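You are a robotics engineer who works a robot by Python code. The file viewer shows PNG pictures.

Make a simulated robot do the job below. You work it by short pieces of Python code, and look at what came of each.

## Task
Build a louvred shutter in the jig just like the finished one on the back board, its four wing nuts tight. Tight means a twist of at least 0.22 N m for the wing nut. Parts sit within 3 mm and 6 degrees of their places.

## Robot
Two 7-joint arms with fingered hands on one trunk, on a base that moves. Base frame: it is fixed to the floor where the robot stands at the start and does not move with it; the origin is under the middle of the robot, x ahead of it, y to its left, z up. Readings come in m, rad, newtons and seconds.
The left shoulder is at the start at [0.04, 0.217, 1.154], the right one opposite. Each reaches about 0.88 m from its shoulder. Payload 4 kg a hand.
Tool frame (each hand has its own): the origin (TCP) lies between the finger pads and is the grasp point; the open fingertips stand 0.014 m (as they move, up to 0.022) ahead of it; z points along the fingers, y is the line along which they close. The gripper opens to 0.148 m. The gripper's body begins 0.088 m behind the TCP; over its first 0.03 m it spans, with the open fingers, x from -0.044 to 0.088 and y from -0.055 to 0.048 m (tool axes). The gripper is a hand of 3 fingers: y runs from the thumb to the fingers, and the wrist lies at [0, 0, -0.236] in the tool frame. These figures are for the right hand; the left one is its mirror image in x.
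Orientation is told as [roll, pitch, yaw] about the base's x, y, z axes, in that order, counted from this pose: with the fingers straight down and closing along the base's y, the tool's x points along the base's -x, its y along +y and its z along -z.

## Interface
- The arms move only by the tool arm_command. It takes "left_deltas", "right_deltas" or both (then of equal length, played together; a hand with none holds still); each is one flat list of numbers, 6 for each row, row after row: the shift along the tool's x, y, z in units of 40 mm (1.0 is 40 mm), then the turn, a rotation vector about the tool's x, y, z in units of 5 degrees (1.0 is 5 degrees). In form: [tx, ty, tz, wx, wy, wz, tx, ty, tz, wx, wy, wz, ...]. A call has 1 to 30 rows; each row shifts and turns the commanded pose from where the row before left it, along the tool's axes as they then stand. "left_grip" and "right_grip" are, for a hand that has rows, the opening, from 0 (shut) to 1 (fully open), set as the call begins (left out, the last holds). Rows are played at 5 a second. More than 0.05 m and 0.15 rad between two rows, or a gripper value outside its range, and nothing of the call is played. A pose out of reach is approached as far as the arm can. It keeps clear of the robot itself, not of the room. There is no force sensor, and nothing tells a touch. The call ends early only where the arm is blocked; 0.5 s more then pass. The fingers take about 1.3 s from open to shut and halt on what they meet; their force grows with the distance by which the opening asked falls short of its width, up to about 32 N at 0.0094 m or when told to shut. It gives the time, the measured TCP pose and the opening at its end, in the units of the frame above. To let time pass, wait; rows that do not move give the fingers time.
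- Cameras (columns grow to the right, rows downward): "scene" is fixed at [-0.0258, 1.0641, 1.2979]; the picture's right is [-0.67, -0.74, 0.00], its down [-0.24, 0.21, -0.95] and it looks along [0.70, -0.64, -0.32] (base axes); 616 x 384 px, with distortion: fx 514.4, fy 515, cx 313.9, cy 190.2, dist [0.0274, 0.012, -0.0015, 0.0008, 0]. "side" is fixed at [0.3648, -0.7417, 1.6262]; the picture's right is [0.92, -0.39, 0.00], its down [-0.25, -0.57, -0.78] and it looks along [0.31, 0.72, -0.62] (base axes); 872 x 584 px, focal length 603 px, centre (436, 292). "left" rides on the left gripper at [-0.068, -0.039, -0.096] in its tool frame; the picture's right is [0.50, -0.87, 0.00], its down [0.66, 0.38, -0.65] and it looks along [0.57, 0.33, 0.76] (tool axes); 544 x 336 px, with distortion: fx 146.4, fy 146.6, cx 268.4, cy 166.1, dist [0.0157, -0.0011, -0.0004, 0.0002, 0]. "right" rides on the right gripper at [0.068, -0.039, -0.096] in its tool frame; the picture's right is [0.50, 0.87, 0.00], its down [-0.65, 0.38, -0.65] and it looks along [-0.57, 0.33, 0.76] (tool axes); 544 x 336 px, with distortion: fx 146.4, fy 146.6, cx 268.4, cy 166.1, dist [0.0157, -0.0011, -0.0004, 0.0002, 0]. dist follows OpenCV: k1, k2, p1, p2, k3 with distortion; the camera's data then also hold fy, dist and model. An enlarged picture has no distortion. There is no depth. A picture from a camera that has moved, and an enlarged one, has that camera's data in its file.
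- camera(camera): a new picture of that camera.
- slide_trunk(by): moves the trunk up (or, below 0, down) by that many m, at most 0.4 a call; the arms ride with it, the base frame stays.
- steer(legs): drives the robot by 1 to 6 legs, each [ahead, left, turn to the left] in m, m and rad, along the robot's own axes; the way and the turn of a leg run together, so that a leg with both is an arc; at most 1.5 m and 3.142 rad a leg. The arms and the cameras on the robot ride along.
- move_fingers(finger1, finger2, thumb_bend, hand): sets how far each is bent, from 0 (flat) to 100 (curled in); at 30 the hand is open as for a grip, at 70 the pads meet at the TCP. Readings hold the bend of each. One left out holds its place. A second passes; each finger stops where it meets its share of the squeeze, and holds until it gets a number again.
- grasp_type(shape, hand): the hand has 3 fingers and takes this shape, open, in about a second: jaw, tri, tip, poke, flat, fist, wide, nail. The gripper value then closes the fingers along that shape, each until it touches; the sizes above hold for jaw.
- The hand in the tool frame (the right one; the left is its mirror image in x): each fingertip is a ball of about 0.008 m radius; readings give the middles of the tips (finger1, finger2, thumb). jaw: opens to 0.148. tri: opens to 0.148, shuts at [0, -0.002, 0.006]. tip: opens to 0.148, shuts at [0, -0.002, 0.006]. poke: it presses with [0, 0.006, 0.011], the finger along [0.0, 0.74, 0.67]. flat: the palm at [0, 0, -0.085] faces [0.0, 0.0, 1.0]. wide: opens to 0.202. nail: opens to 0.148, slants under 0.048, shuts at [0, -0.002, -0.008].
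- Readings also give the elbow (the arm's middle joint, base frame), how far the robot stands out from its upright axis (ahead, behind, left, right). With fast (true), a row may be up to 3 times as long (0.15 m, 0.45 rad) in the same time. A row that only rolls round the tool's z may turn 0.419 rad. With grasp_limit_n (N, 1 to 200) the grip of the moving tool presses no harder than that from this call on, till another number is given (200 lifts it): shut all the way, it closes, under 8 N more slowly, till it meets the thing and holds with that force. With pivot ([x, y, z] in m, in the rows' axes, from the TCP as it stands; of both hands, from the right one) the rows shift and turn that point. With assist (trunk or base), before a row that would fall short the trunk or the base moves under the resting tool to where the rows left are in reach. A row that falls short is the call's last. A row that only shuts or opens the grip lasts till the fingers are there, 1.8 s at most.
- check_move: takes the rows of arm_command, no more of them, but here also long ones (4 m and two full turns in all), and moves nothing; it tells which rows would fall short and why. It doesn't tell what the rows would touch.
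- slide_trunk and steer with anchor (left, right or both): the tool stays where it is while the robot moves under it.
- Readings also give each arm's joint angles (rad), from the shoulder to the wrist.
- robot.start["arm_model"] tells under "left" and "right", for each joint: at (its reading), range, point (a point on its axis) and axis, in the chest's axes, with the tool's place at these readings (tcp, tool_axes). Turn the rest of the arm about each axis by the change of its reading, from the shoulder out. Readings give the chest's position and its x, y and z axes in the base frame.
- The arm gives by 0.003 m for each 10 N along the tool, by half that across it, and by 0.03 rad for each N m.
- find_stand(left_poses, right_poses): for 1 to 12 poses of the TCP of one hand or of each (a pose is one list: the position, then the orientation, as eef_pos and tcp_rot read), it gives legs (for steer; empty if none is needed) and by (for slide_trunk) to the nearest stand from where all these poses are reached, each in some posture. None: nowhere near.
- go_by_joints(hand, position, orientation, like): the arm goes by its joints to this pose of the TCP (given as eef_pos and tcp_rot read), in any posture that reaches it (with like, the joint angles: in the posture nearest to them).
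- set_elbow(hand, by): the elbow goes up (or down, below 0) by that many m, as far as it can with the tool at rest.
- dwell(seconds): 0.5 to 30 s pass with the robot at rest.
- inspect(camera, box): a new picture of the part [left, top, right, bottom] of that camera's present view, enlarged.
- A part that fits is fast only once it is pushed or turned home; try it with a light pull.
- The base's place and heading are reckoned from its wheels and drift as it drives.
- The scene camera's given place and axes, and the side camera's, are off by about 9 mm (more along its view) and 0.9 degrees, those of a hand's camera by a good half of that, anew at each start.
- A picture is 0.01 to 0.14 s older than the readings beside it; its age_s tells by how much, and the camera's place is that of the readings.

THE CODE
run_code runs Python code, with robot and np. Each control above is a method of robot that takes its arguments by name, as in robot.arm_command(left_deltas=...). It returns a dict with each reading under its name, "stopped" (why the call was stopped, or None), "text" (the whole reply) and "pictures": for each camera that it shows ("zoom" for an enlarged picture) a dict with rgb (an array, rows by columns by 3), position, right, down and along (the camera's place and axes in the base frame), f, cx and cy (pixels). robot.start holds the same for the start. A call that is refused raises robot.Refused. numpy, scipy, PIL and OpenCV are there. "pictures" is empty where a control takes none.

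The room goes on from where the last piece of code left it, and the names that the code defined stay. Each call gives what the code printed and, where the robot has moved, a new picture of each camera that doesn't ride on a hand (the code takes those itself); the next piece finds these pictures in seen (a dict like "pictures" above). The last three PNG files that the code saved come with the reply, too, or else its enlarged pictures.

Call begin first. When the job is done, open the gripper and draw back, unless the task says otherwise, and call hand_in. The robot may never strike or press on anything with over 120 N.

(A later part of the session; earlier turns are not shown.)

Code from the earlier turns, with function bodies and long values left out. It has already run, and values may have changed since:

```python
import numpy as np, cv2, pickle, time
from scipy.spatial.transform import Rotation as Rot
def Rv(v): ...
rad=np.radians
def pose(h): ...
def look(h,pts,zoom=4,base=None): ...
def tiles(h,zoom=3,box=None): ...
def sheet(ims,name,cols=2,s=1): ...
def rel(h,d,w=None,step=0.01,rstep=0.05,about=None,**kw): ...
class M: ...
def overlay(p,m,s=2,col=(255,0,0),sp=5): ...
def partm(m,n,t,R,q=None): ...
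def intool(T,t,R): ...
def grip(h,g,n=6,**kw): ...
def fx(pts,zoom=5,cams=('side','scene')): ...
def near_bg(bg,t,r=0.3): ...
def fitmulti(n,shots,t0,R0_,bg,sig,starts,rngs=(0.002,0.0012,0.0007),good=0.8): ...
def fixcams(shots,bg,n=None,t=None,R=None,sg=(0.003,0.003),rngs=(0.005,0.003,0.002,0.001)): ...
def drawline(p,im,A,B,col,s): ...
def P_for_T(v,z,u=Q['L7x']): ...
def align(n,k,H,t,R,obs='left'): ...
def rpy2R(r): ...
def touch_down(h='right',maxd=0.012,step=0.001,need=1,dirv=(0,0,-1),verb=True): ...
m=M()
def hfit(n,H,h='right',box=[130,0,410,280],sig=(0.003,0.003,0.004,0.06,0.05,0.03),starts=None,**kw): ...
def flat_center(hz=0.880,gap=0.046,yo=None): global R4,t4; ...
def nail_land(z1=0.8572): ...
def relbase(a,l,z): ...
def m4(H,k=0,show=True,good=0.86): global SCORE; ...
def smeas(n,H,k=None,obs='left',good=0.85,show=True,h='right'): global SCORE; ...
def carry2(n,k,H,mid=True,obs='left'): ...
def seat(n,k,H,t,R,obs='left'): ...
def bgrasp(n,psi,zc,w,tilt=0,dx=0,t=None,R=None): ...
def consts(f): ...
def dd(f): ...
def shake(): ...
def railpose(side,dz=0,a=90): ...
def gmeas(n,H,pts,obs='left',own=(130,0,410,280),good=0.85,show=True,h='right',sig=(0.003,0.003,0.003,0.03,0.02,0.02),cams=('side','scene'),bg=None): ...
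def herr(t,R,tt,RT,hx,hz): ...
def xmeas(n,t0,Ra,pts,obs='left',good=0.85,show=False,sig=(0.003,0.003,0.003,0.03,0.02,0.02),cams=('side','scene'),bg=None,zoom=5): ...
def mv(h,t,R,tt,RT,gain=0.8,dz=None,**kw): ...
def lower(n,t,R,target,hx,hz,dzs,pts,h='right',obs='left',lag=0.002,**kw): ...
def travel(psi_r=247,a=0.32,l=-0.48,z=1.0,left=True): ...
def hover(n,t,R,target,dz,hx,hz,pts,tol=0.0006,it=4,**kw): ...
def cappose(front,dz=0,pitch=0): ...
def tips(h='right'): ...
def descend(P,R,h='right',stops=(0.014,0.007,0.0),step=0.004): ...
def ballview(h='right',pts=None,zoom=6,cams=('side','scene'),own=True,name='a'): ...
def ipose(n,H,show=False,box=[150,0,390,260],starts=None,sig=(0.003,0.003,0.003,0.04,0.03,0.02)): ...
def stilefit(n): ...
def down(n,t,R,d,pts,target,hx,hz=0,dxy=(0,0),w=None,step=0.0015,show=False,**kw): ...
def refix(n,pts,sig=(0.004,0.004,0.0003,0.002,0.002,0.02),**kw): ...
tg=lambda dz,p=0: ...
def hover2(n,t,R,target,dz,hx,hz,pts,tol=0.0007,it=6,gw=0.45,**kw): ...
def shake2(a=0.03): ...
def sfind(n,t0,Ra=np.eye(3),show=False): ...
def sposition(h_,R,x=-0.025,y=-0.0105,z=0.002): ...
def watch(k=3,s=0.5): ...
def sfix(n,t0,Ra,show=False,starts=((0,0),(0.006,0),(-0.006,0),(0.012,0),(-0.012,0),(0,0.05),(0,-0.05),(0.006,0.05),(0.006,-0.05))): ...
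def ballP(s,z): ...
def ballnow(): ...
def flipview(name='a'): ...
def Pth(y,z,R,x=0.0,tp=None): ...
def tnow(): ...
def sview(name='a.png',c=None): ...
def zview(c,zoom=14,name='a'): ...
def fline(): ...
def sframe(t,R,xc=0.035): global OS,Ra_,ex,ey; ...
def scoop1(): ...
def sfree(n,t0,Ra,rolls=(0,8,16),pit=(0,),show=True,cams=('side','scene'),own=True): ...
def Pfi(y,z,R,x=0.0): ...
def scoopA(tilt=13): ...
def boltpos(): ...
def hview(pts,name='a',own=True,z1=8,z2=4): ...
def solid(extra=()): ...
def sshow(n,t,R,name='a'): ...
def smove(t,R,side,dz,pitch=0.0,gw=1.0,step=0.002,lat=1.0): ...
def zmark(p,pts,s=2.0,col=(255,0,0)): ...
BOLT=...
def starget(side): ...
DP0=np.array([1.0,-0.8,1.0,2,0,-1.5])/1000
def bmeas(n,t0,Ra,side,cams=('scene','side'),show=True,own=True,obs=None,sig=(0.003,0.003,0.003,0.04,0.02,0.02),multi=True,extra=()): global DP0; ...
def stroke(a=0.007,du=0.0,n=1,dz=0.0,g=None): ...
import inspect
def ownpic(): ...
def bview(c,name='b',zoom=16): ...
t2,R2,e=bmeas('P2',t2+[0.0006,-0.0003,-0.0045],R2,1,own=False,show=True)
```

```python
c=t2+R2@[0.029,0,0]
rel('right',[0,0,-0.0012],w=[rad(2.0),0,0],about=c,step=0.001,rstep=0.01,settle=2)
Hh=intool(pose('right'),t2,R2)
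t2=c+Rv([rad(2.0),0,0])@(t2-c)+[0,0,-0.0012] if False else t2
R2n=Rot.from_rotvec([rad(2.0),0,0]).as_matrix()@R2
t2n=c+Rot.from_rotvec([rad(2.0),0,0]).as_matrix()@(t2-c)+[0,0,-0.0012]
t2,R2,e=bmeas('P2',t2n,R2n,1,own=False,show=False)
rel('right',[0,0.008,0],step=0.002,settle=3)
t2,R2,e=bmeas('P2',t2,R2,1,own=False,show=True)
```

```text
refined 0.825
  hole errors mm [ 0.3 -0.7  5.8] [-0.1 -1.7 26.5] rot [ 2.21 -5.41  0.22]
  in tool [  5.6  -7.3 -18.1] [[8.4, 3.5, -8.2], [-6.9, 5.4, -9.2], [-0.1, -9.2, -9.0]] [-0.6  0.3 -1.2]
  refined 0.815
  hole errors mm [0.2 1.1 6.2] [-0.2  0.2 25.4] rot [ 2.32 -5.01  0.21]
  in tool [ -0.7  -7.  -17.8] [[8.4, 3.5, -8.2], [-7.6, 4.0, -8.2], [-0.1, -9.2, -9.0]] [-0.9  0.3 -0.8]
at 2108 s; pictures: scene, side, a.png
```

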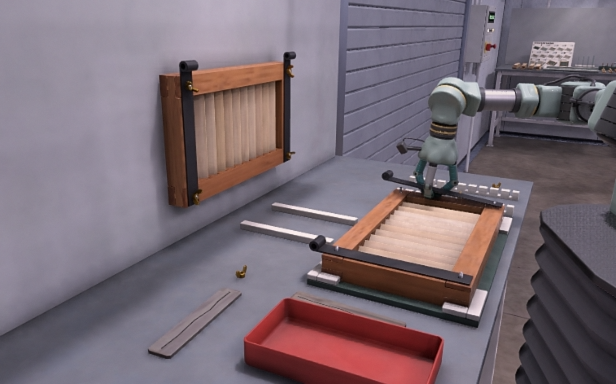

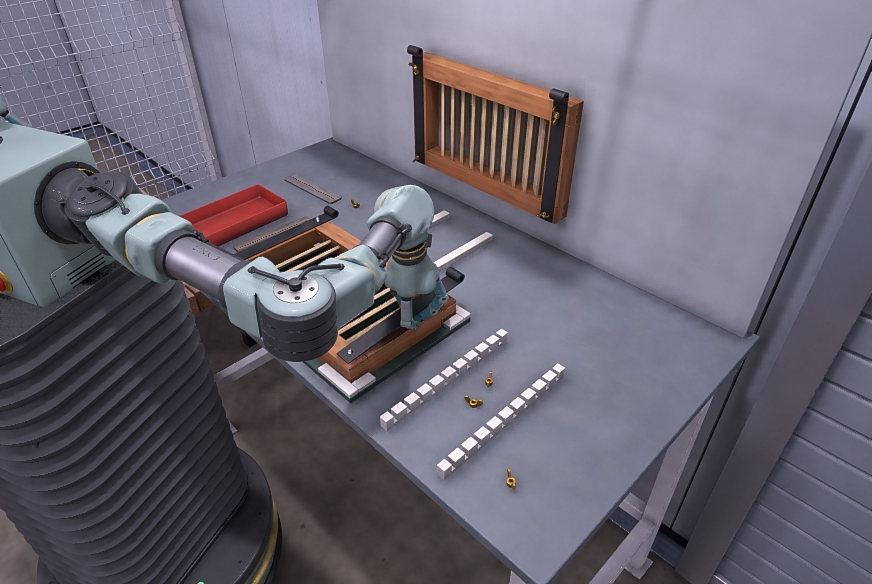

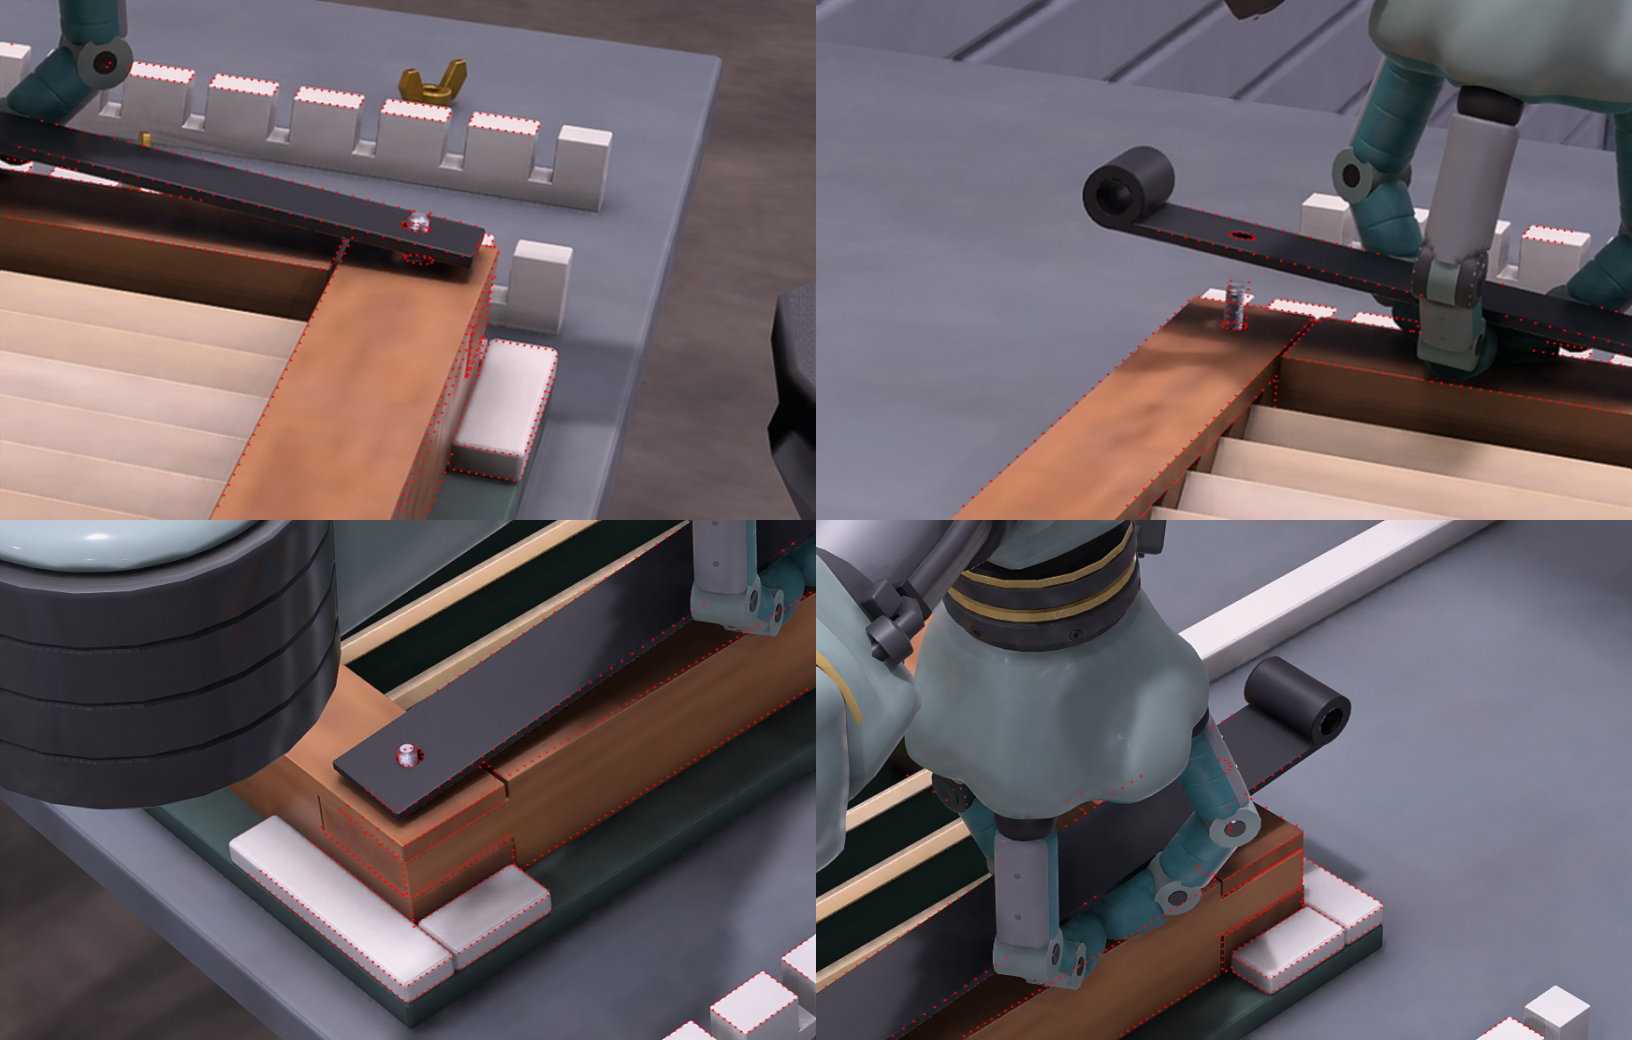

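```python
rel('right',[0,0.004,0],step=0.002,settle=1)
for o in (0.010,0.016):
    _=grip('right',o/0.148,5,grasp_limit_n=8)
    t2,R2,e=bmeas('P2',t2,R2,1,own=False,show=(o>0.015))
```

```text
grip 0.0117 [[0.011, 0.0067, -0.0085], [-0.0112, 0.0058, -0.0091], [0.0006, -0.0145, -0.0072]] [-1.3  0.5 -1.7] [ 0.4 -0.1  0. ]
  refined 0.85
  hole errors mm [-1.   0.8  4.2] [-4.  -0.1 23.4] rot [ 5.36 -4.96  1.03]
  in tool [ -5.2  -9.5 -17.1] [[11.0, 6.7, -8.5], [-11.2, 5.8, -9.1], [0.6, -14.5, -7.2]] [-1.3  0.5 -1.7]
grip 0.0129 [[0.0096, 0.0061, -0.0094], [-0.0097, 0.0067, -0.01], [-0.0001, -0.0135, -0.0083]] [-1.   0.4 -1.4] [0.4 0.9 0.1]
  refined 0.696
  hole errors mm [-4.   2.   3.1] [-8.9  1.2 21. ] rot [17.38 -4.44  1.97]
  in tool [ -4.  -14.1 -14.7] [[9.6, 6.1, -9.4], [-9.7, 6.7, -10.0], [-0.1, -13.5, -8.3]] [-1.   0.4 -1.4]
at 2113 s; pictures: scene, side, a.png
```

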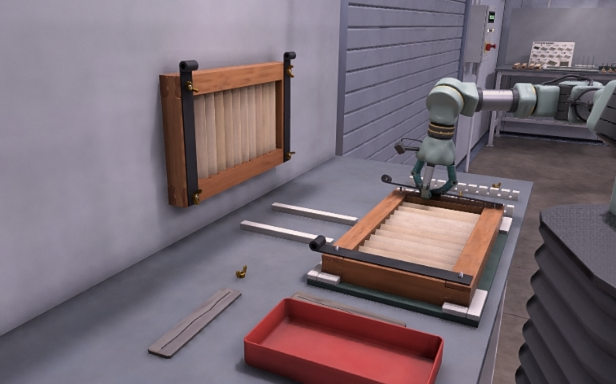

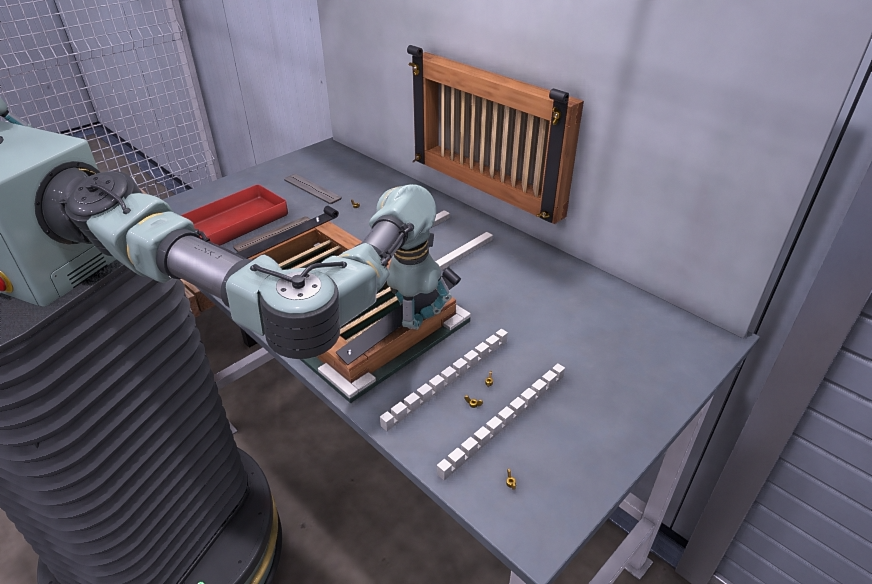

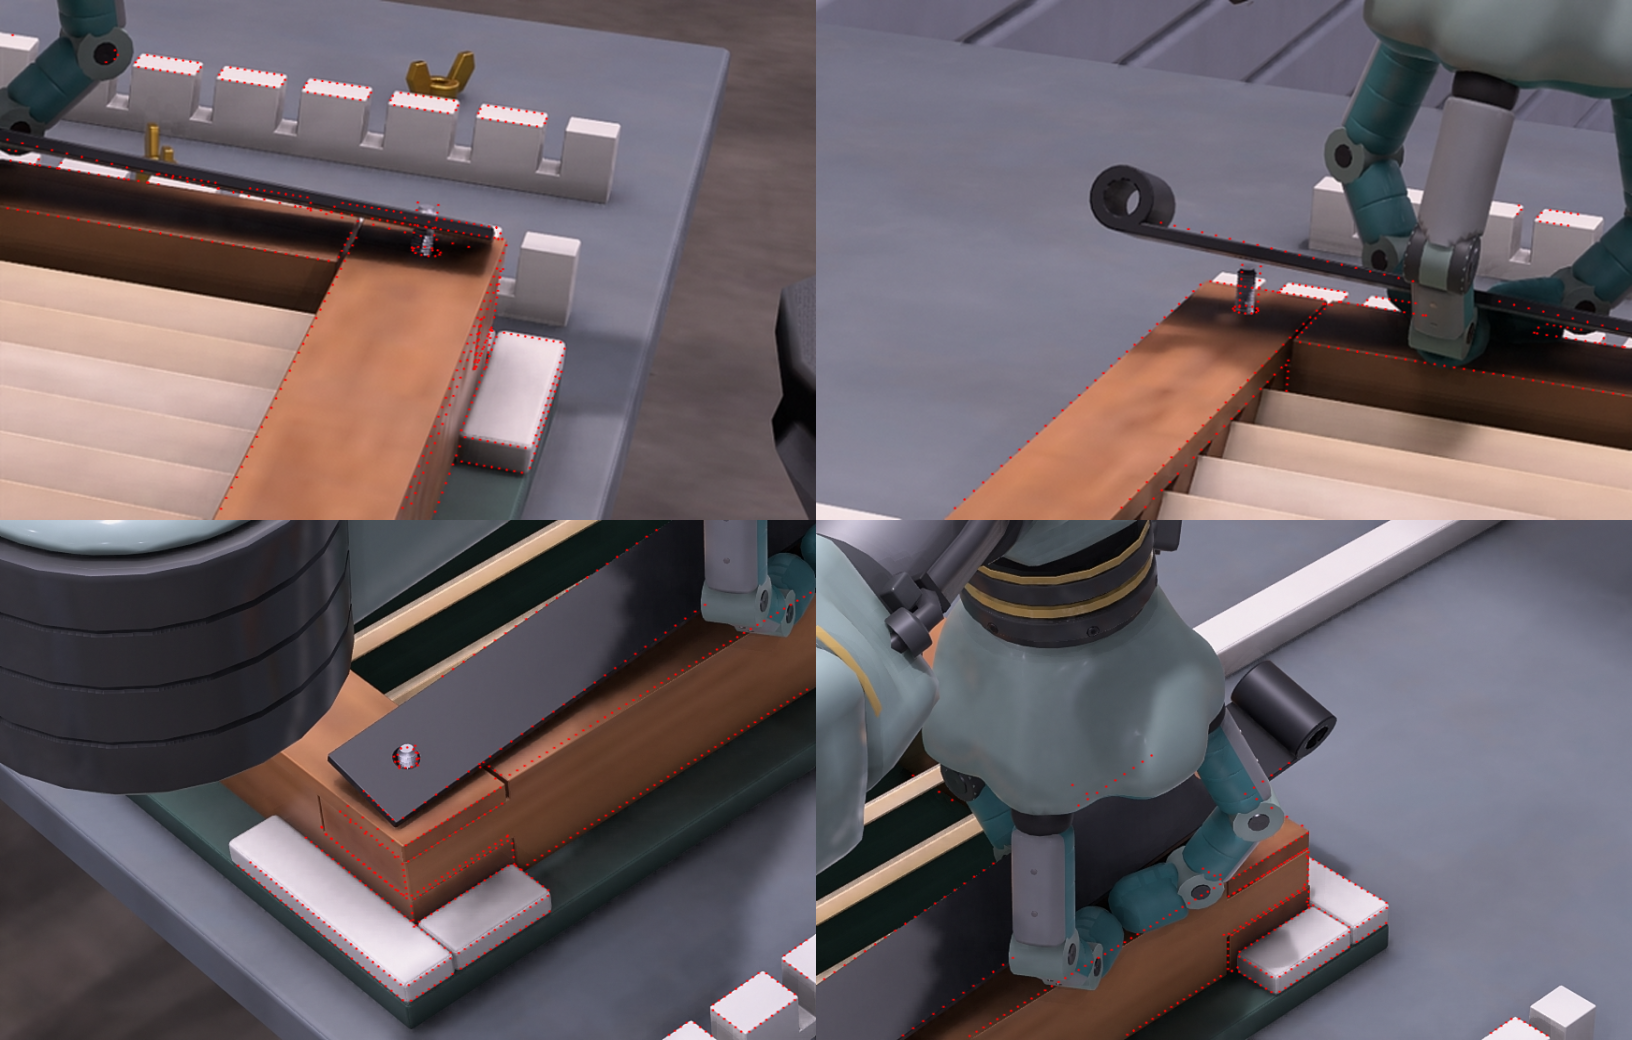

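```python
dd(xmeas); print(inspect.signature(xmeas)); dd(fitmulti); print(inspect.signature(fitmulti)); dd(herr)
```

```text
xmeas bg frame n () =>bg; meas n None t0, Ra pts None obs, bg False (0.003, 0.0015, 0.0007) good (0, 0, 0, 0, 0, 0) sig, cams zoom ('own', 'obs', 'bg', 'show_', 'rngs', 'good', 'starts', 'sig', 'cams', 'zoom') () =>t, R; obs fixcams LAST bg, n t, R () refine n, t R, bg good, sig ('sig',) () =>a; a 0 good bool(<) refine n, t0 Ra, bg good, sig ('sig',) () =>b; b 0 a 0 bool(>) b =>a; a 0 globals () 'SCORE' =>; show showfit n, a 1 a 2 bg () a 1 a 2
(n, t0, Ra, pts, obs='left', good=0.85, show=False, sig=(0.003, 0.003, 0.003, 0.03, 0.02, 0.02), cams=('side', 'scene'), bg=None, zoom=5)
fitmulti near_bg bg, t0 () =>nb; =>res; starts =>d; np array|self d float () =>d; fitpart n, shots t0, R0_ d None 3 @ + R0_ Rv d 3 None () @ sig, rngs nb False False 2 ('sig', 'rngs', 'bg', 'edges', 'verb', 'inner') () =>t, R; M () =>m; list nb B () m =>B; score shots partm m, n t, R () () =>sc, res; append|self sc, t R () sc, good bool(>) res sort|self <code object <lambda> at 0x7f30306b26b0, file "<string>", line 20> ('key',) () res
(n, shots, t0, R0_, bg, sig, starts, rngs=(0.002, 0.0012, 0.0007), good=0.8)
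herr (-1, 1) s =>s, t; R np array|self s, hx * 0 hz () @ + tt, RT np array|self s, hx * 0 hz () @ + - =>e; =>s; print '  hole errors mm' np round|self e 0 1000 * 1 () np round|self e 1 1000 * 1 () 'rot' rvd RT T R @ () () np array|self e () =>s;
at 2113 s; pictures: none, as the robot has not moved
```

```python
from scipy.optimize import minimize
def pinpose(x,side=1):
    tt,RT=starget(side)
    zf,roll,pit,yaw,du,dv=x
    R=RT@Rot.from_euler('ZYX',[rad(yaw),rad(pit),rad(roll)]).as_matrix()
    hole=np.r_[BOLT[(side,0)]+[du*1e-3,dv*1e-3],0.9047+zf*1e-3]
    return hole-R@[-0.1101,0,0.0015],R
def pinfit(n,x0s,side=1,show=True,own=True):
    bg=solid(())
    t0,Ra=pinpose(x0s[0],side)
    pts=[t0+Ra@np.array(p) for p in((-0.11,0,-0.008),(0.115,0,-0.008))]
    sh=fx(pts=pts,zoom=6,cams=('scene','side'))
    if own:
        hs=tiles('right',3,box=(130,0,410,280))
        for s in hs: s[0]['dp']=DP0.copy()
        fixcams(hs,bg,n,t0,Ra,sg=(0.0015,0.002),rngs=(0.002,0.0015,0.001,0.0006)); sh=sh+hs
    nb=near_bg(bg,t0); res=[]
    for x in x0s:
        t0,Ra=pinpose(x,side)
        r=fitmulti(n,sh,t0,Ra,bg,(0.001,0.001,0.001,0.04,0.01,0.01),[(0,0,0,0,0,0)],(0.0015,0.0008),0.99)
        res.append(r[0])
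    res.sort(key=lambda r:-r[0])
    tt,RT=starget(side)
    for r in res[:4]:
        print(round(r[0],3),end=''); herr(r[1],r[2],tt,RT,0.11,0.0015)
    globals()['LASTS']=sh; globals()['LASTB']=bg
    t,R=res[0][1],res[0][2]
    if show: sshow(n,t,R)
    print('in tool',np.round(intool(pose('right'),t+R@[0.035,0,0],R)[0]*1000,1),np.round(tips()*1000,1).tolist())
    return t,R
x0s=[(zf,ro,-4.5,ya,0,0.5) for zf in (7.5,) for ro in (16,20,24) for ya in (0.5,1.3,2.0)]
t2,R2=pinfit('P2',x0s,own=False)
```

```text
0.65  hole errors mm [-1.1  0.4  5.9] [-6.4 -0.3 23.3] rot [16.75 -4.3   2.04]
0.647  hole errors mm [-1.5  0.5  5.7] [-5.6 -0.2 22.9] rot [17.8  -4.29  1.76]
0.631  hole errors mm [-0.4  0.4  6. ] [-6.8 -0.3 21.8] rot [22.95 -3.73  2.47]
0.618  hole errors mm [-0.3  0.4  6.2] [-5.6 -0.3 23.3] rot [23.4  -4.12  2.29]
in tool [ -5.3 -11.9 -17.3] [[9.6, 6.1, -9.4], [-9.7, 6.7, -10.0], [-0.1, -13.5, -8.3]]
at 2113 s; pictures: a.png
```

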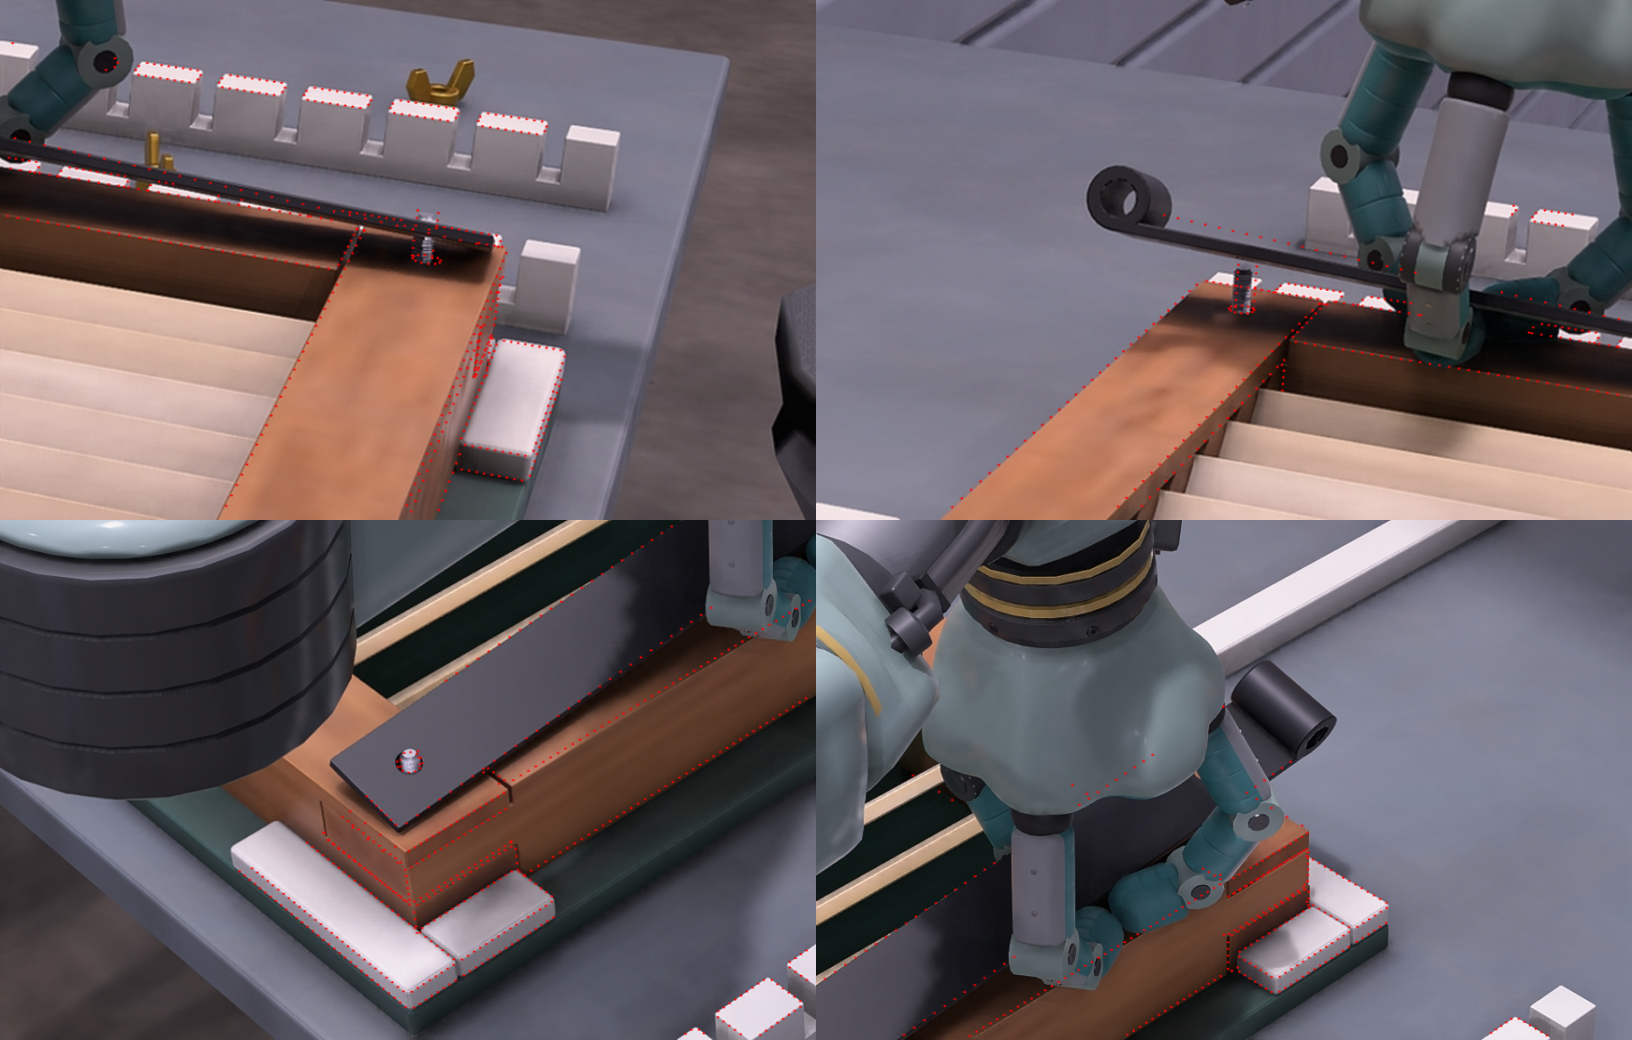

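```python
x0s=[(zf,ro,pi,ya,0,0.5) for zf,pi in ((7.5,-4.3),(7.0,-3.8)) for ro in (18,23) for ya in (1.0,2.0,3.0)]
t2,R2=pinfit('P2',x0s,own=True,show=False)
own=[s[0] for s in LASTS if s[0]['cam']=='right']
m=M(); m.E=list(LASTB.E); m.B=list(LASTB.B); partm(m,'P2',t2,R2)
print(len(own))
sheet([cv2.resize(overlay(p,m,s=872/p['rgb'].shape[1]),(816,504),interpolation=cv2.INTER_AREA) for p in own[:6]],'a',cols=2)
```

```text
Traceback (most recent call last):
  File "code376", line 2, in <module>
    t2,R2=pinfit('P2',x0s,own=True,show=False)
          ~~~~~~^^^^^^^^^^^^^^^^^^^^^^^^^^^^^^
  File "code375", line 15, in pinfit
    for s in hs: s[0]['dp']=DP0.copy()
                 ~^^^
KeyError: 0
at 2113 s; pictures: 5484_zoom.png, 5485_zoom.png, 5486_zoom.png
```

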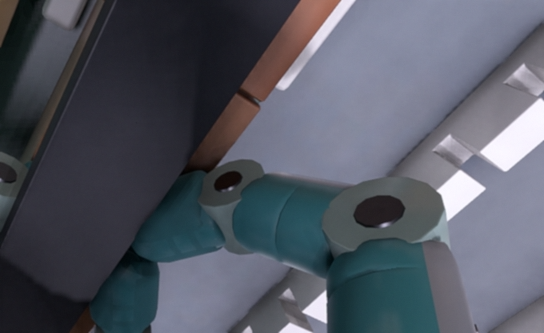

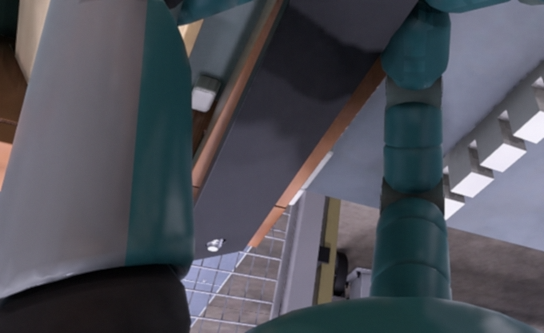

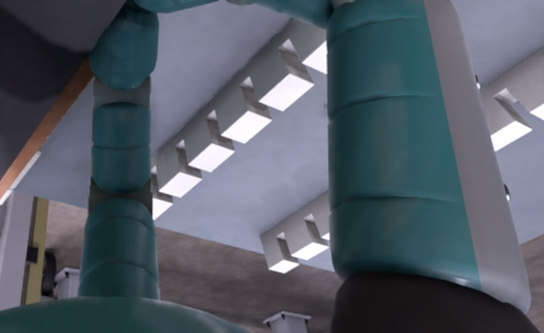

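```python
def pinfit(n,x0s,side=1,show=True,own=True,sig=(0.001,0.001,0.001,0.04,0.01,0.01)):
    bg=solid(())
    t0,Ra=pinpose(x0s[0],side)
    pts=[t0+Ra@np.array(p) for p in((-0.11,0,-0.008),(0.115,0,-0.008))]
    sh=fx(pts=pts,zoom=6,cams=('scene','side'))
    if own:
        hs=[tiles('right',3,box=(130,0,410,280))+look('right',pts[1],zoom=6)]
        for p in hs[0]: p['dp']=DP0.copy()
        fixcams(hs,bg,n,t0,Ra,sg=(0.0025,0.004),rngs=(0.003,0.002,0.0015,0.001,0.0006)); sh=sh+hs
    res=[]
    for x in x0s:
        t0,Ra=pinpose(x,side)
        r=fitmulti(n,sh,t0,Ra,bg,sig,[(0,0,0,0,0,0)],(0.0015,0.0008),0.99)
        res.append(r[0])
    res.sort(key=lambda r:-r[0])
    tt,RT=starget(side)
    for r in res[:4]:
        print(round(r[0],3),end=''); herr(r[1],r[2],tt,RT,0.11,0.0015)
    globals()['LASTS']=sh; globals()['LASTB']=bg
    t,R=res[0][1],res[0][2]
    if show: sshow(n,t,R)
    print('in tool',np.round(intool(pose('right'),t+R@[0.035,0,0],R)[0]*1000,1),np.round(tips()*1000,1).tolist())
    return t,R
t2,R2=pinfit('P2',x0s,own=True,show=False)
def ownshow(n,t,R,name='a'):
    own=[p for s in LASTS for p in s if p['cam']=='right']
    m=M(); m.E=list(LASTB.E); m.B=list(LASTB.B); partm(m,n,t,R)
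    sheet([cv2.resize(overlay(p,m,s=872/p['rgb'].shape[1]),(816,504),interpolation=cv2.INTER_AREA) for p in own[:5]+own[-1:]],name,cols=2)
ownshow('P2',t2,R2)
```

```text
right bg score 0.27 -> 0.67 [ 0.4  1.2  0.5  0.8  1.5 -1.7]
0.613  hole errors mm [-0.2  0.3  6.5] [-7.9 -0.2 18.8] rot [24.39 -2.73  2.65]
0.548  hole errors mm [-1.1  0.6  5.2] [-8.2 -0.  20.1] rot [18.43 -3.55  2.48]
0.476  hole errors mm [0.  0.3 5.8] [-11.   -0.3  18.7] rot [25.35 -2.67  3.56]
0.456  hole errors mm [-0.7  0.5  5.3] [-11.6  -0.5  23.2] rot [15.75 -4.25  3.48]
in tool [ -5.5 -12.8 -14.7] [[9.6, 6.1, -9.4], [-9.7, 6.7, -10.0], [-0.1, -13.5, -8.3]]
at 2113 s; pictures: a.png
```

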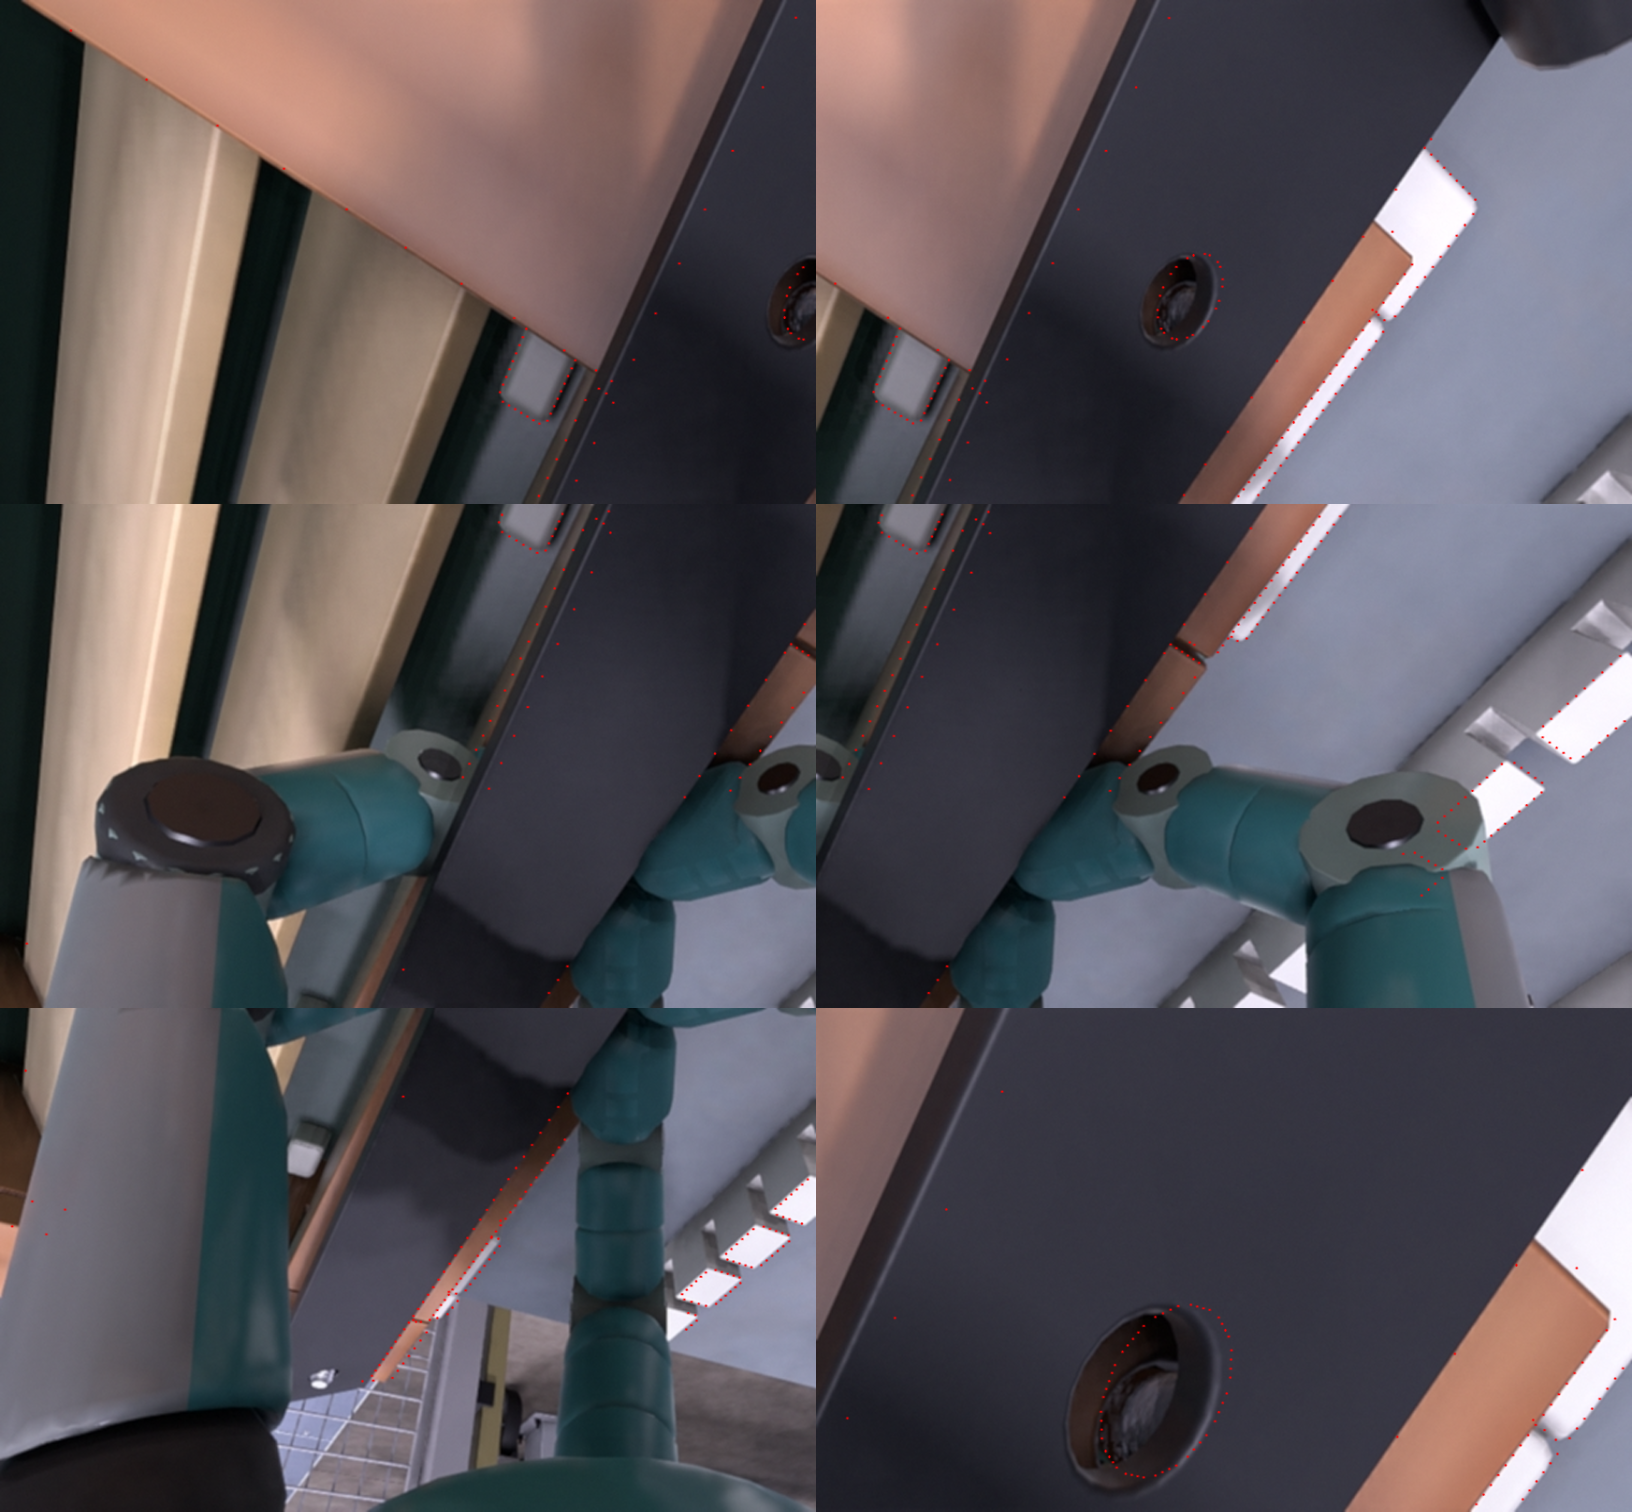

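```python
DP0=np.array([0.0004,0.0012,0.0005,0.0008,0.0015,-0.0017])
rel('right',[0.0055,0,0],step=0.0015,settle=3)
x0s=[(zf,ro,pi,ya,0,0.5) for zf,pi in ((7.5,-4.1),(7.2,-3.5)) for ro in (18,22) for ya in (0.,0.6,1.2)]
t2,R2=pinfit('P2',x0s,own=True,show=True)
ownshow('P2',t2,R2,'b')
```

```text
right bg score 0.36 -> 0.62 [-0.3  0.5  2.4 10.1 -5.4  0.6]
0.75  hole errors mm [-0.7  0.1  4.9] [-2.8 -0.4 20.3] rot [20.18 -3.87  1.26]
0.675  hole errors mm [-0.3  0.1  5.7] [-2.8 -0.4 20.2] rot [19.02 -3.64  1.27]
0.661  hole errors mm [0.1 0.  7. ] [-2.8 -0.4 20.5] rot [18.08 -3.36  1.3 ]
0.651  hole errors mm [-1.3  0.5  5.1] [-4.2 -0.2 21.8] rot [17.07 -4.2   1.39]
in tool [ -6.7 -14.4 -15.8] [[9.4, 7.3, -8.1], [-11.6, 6.8, -8.8], [0.2, -14.3, -7.8]]
at 2114 s; pictures: scene, side, a.png, b.png
```

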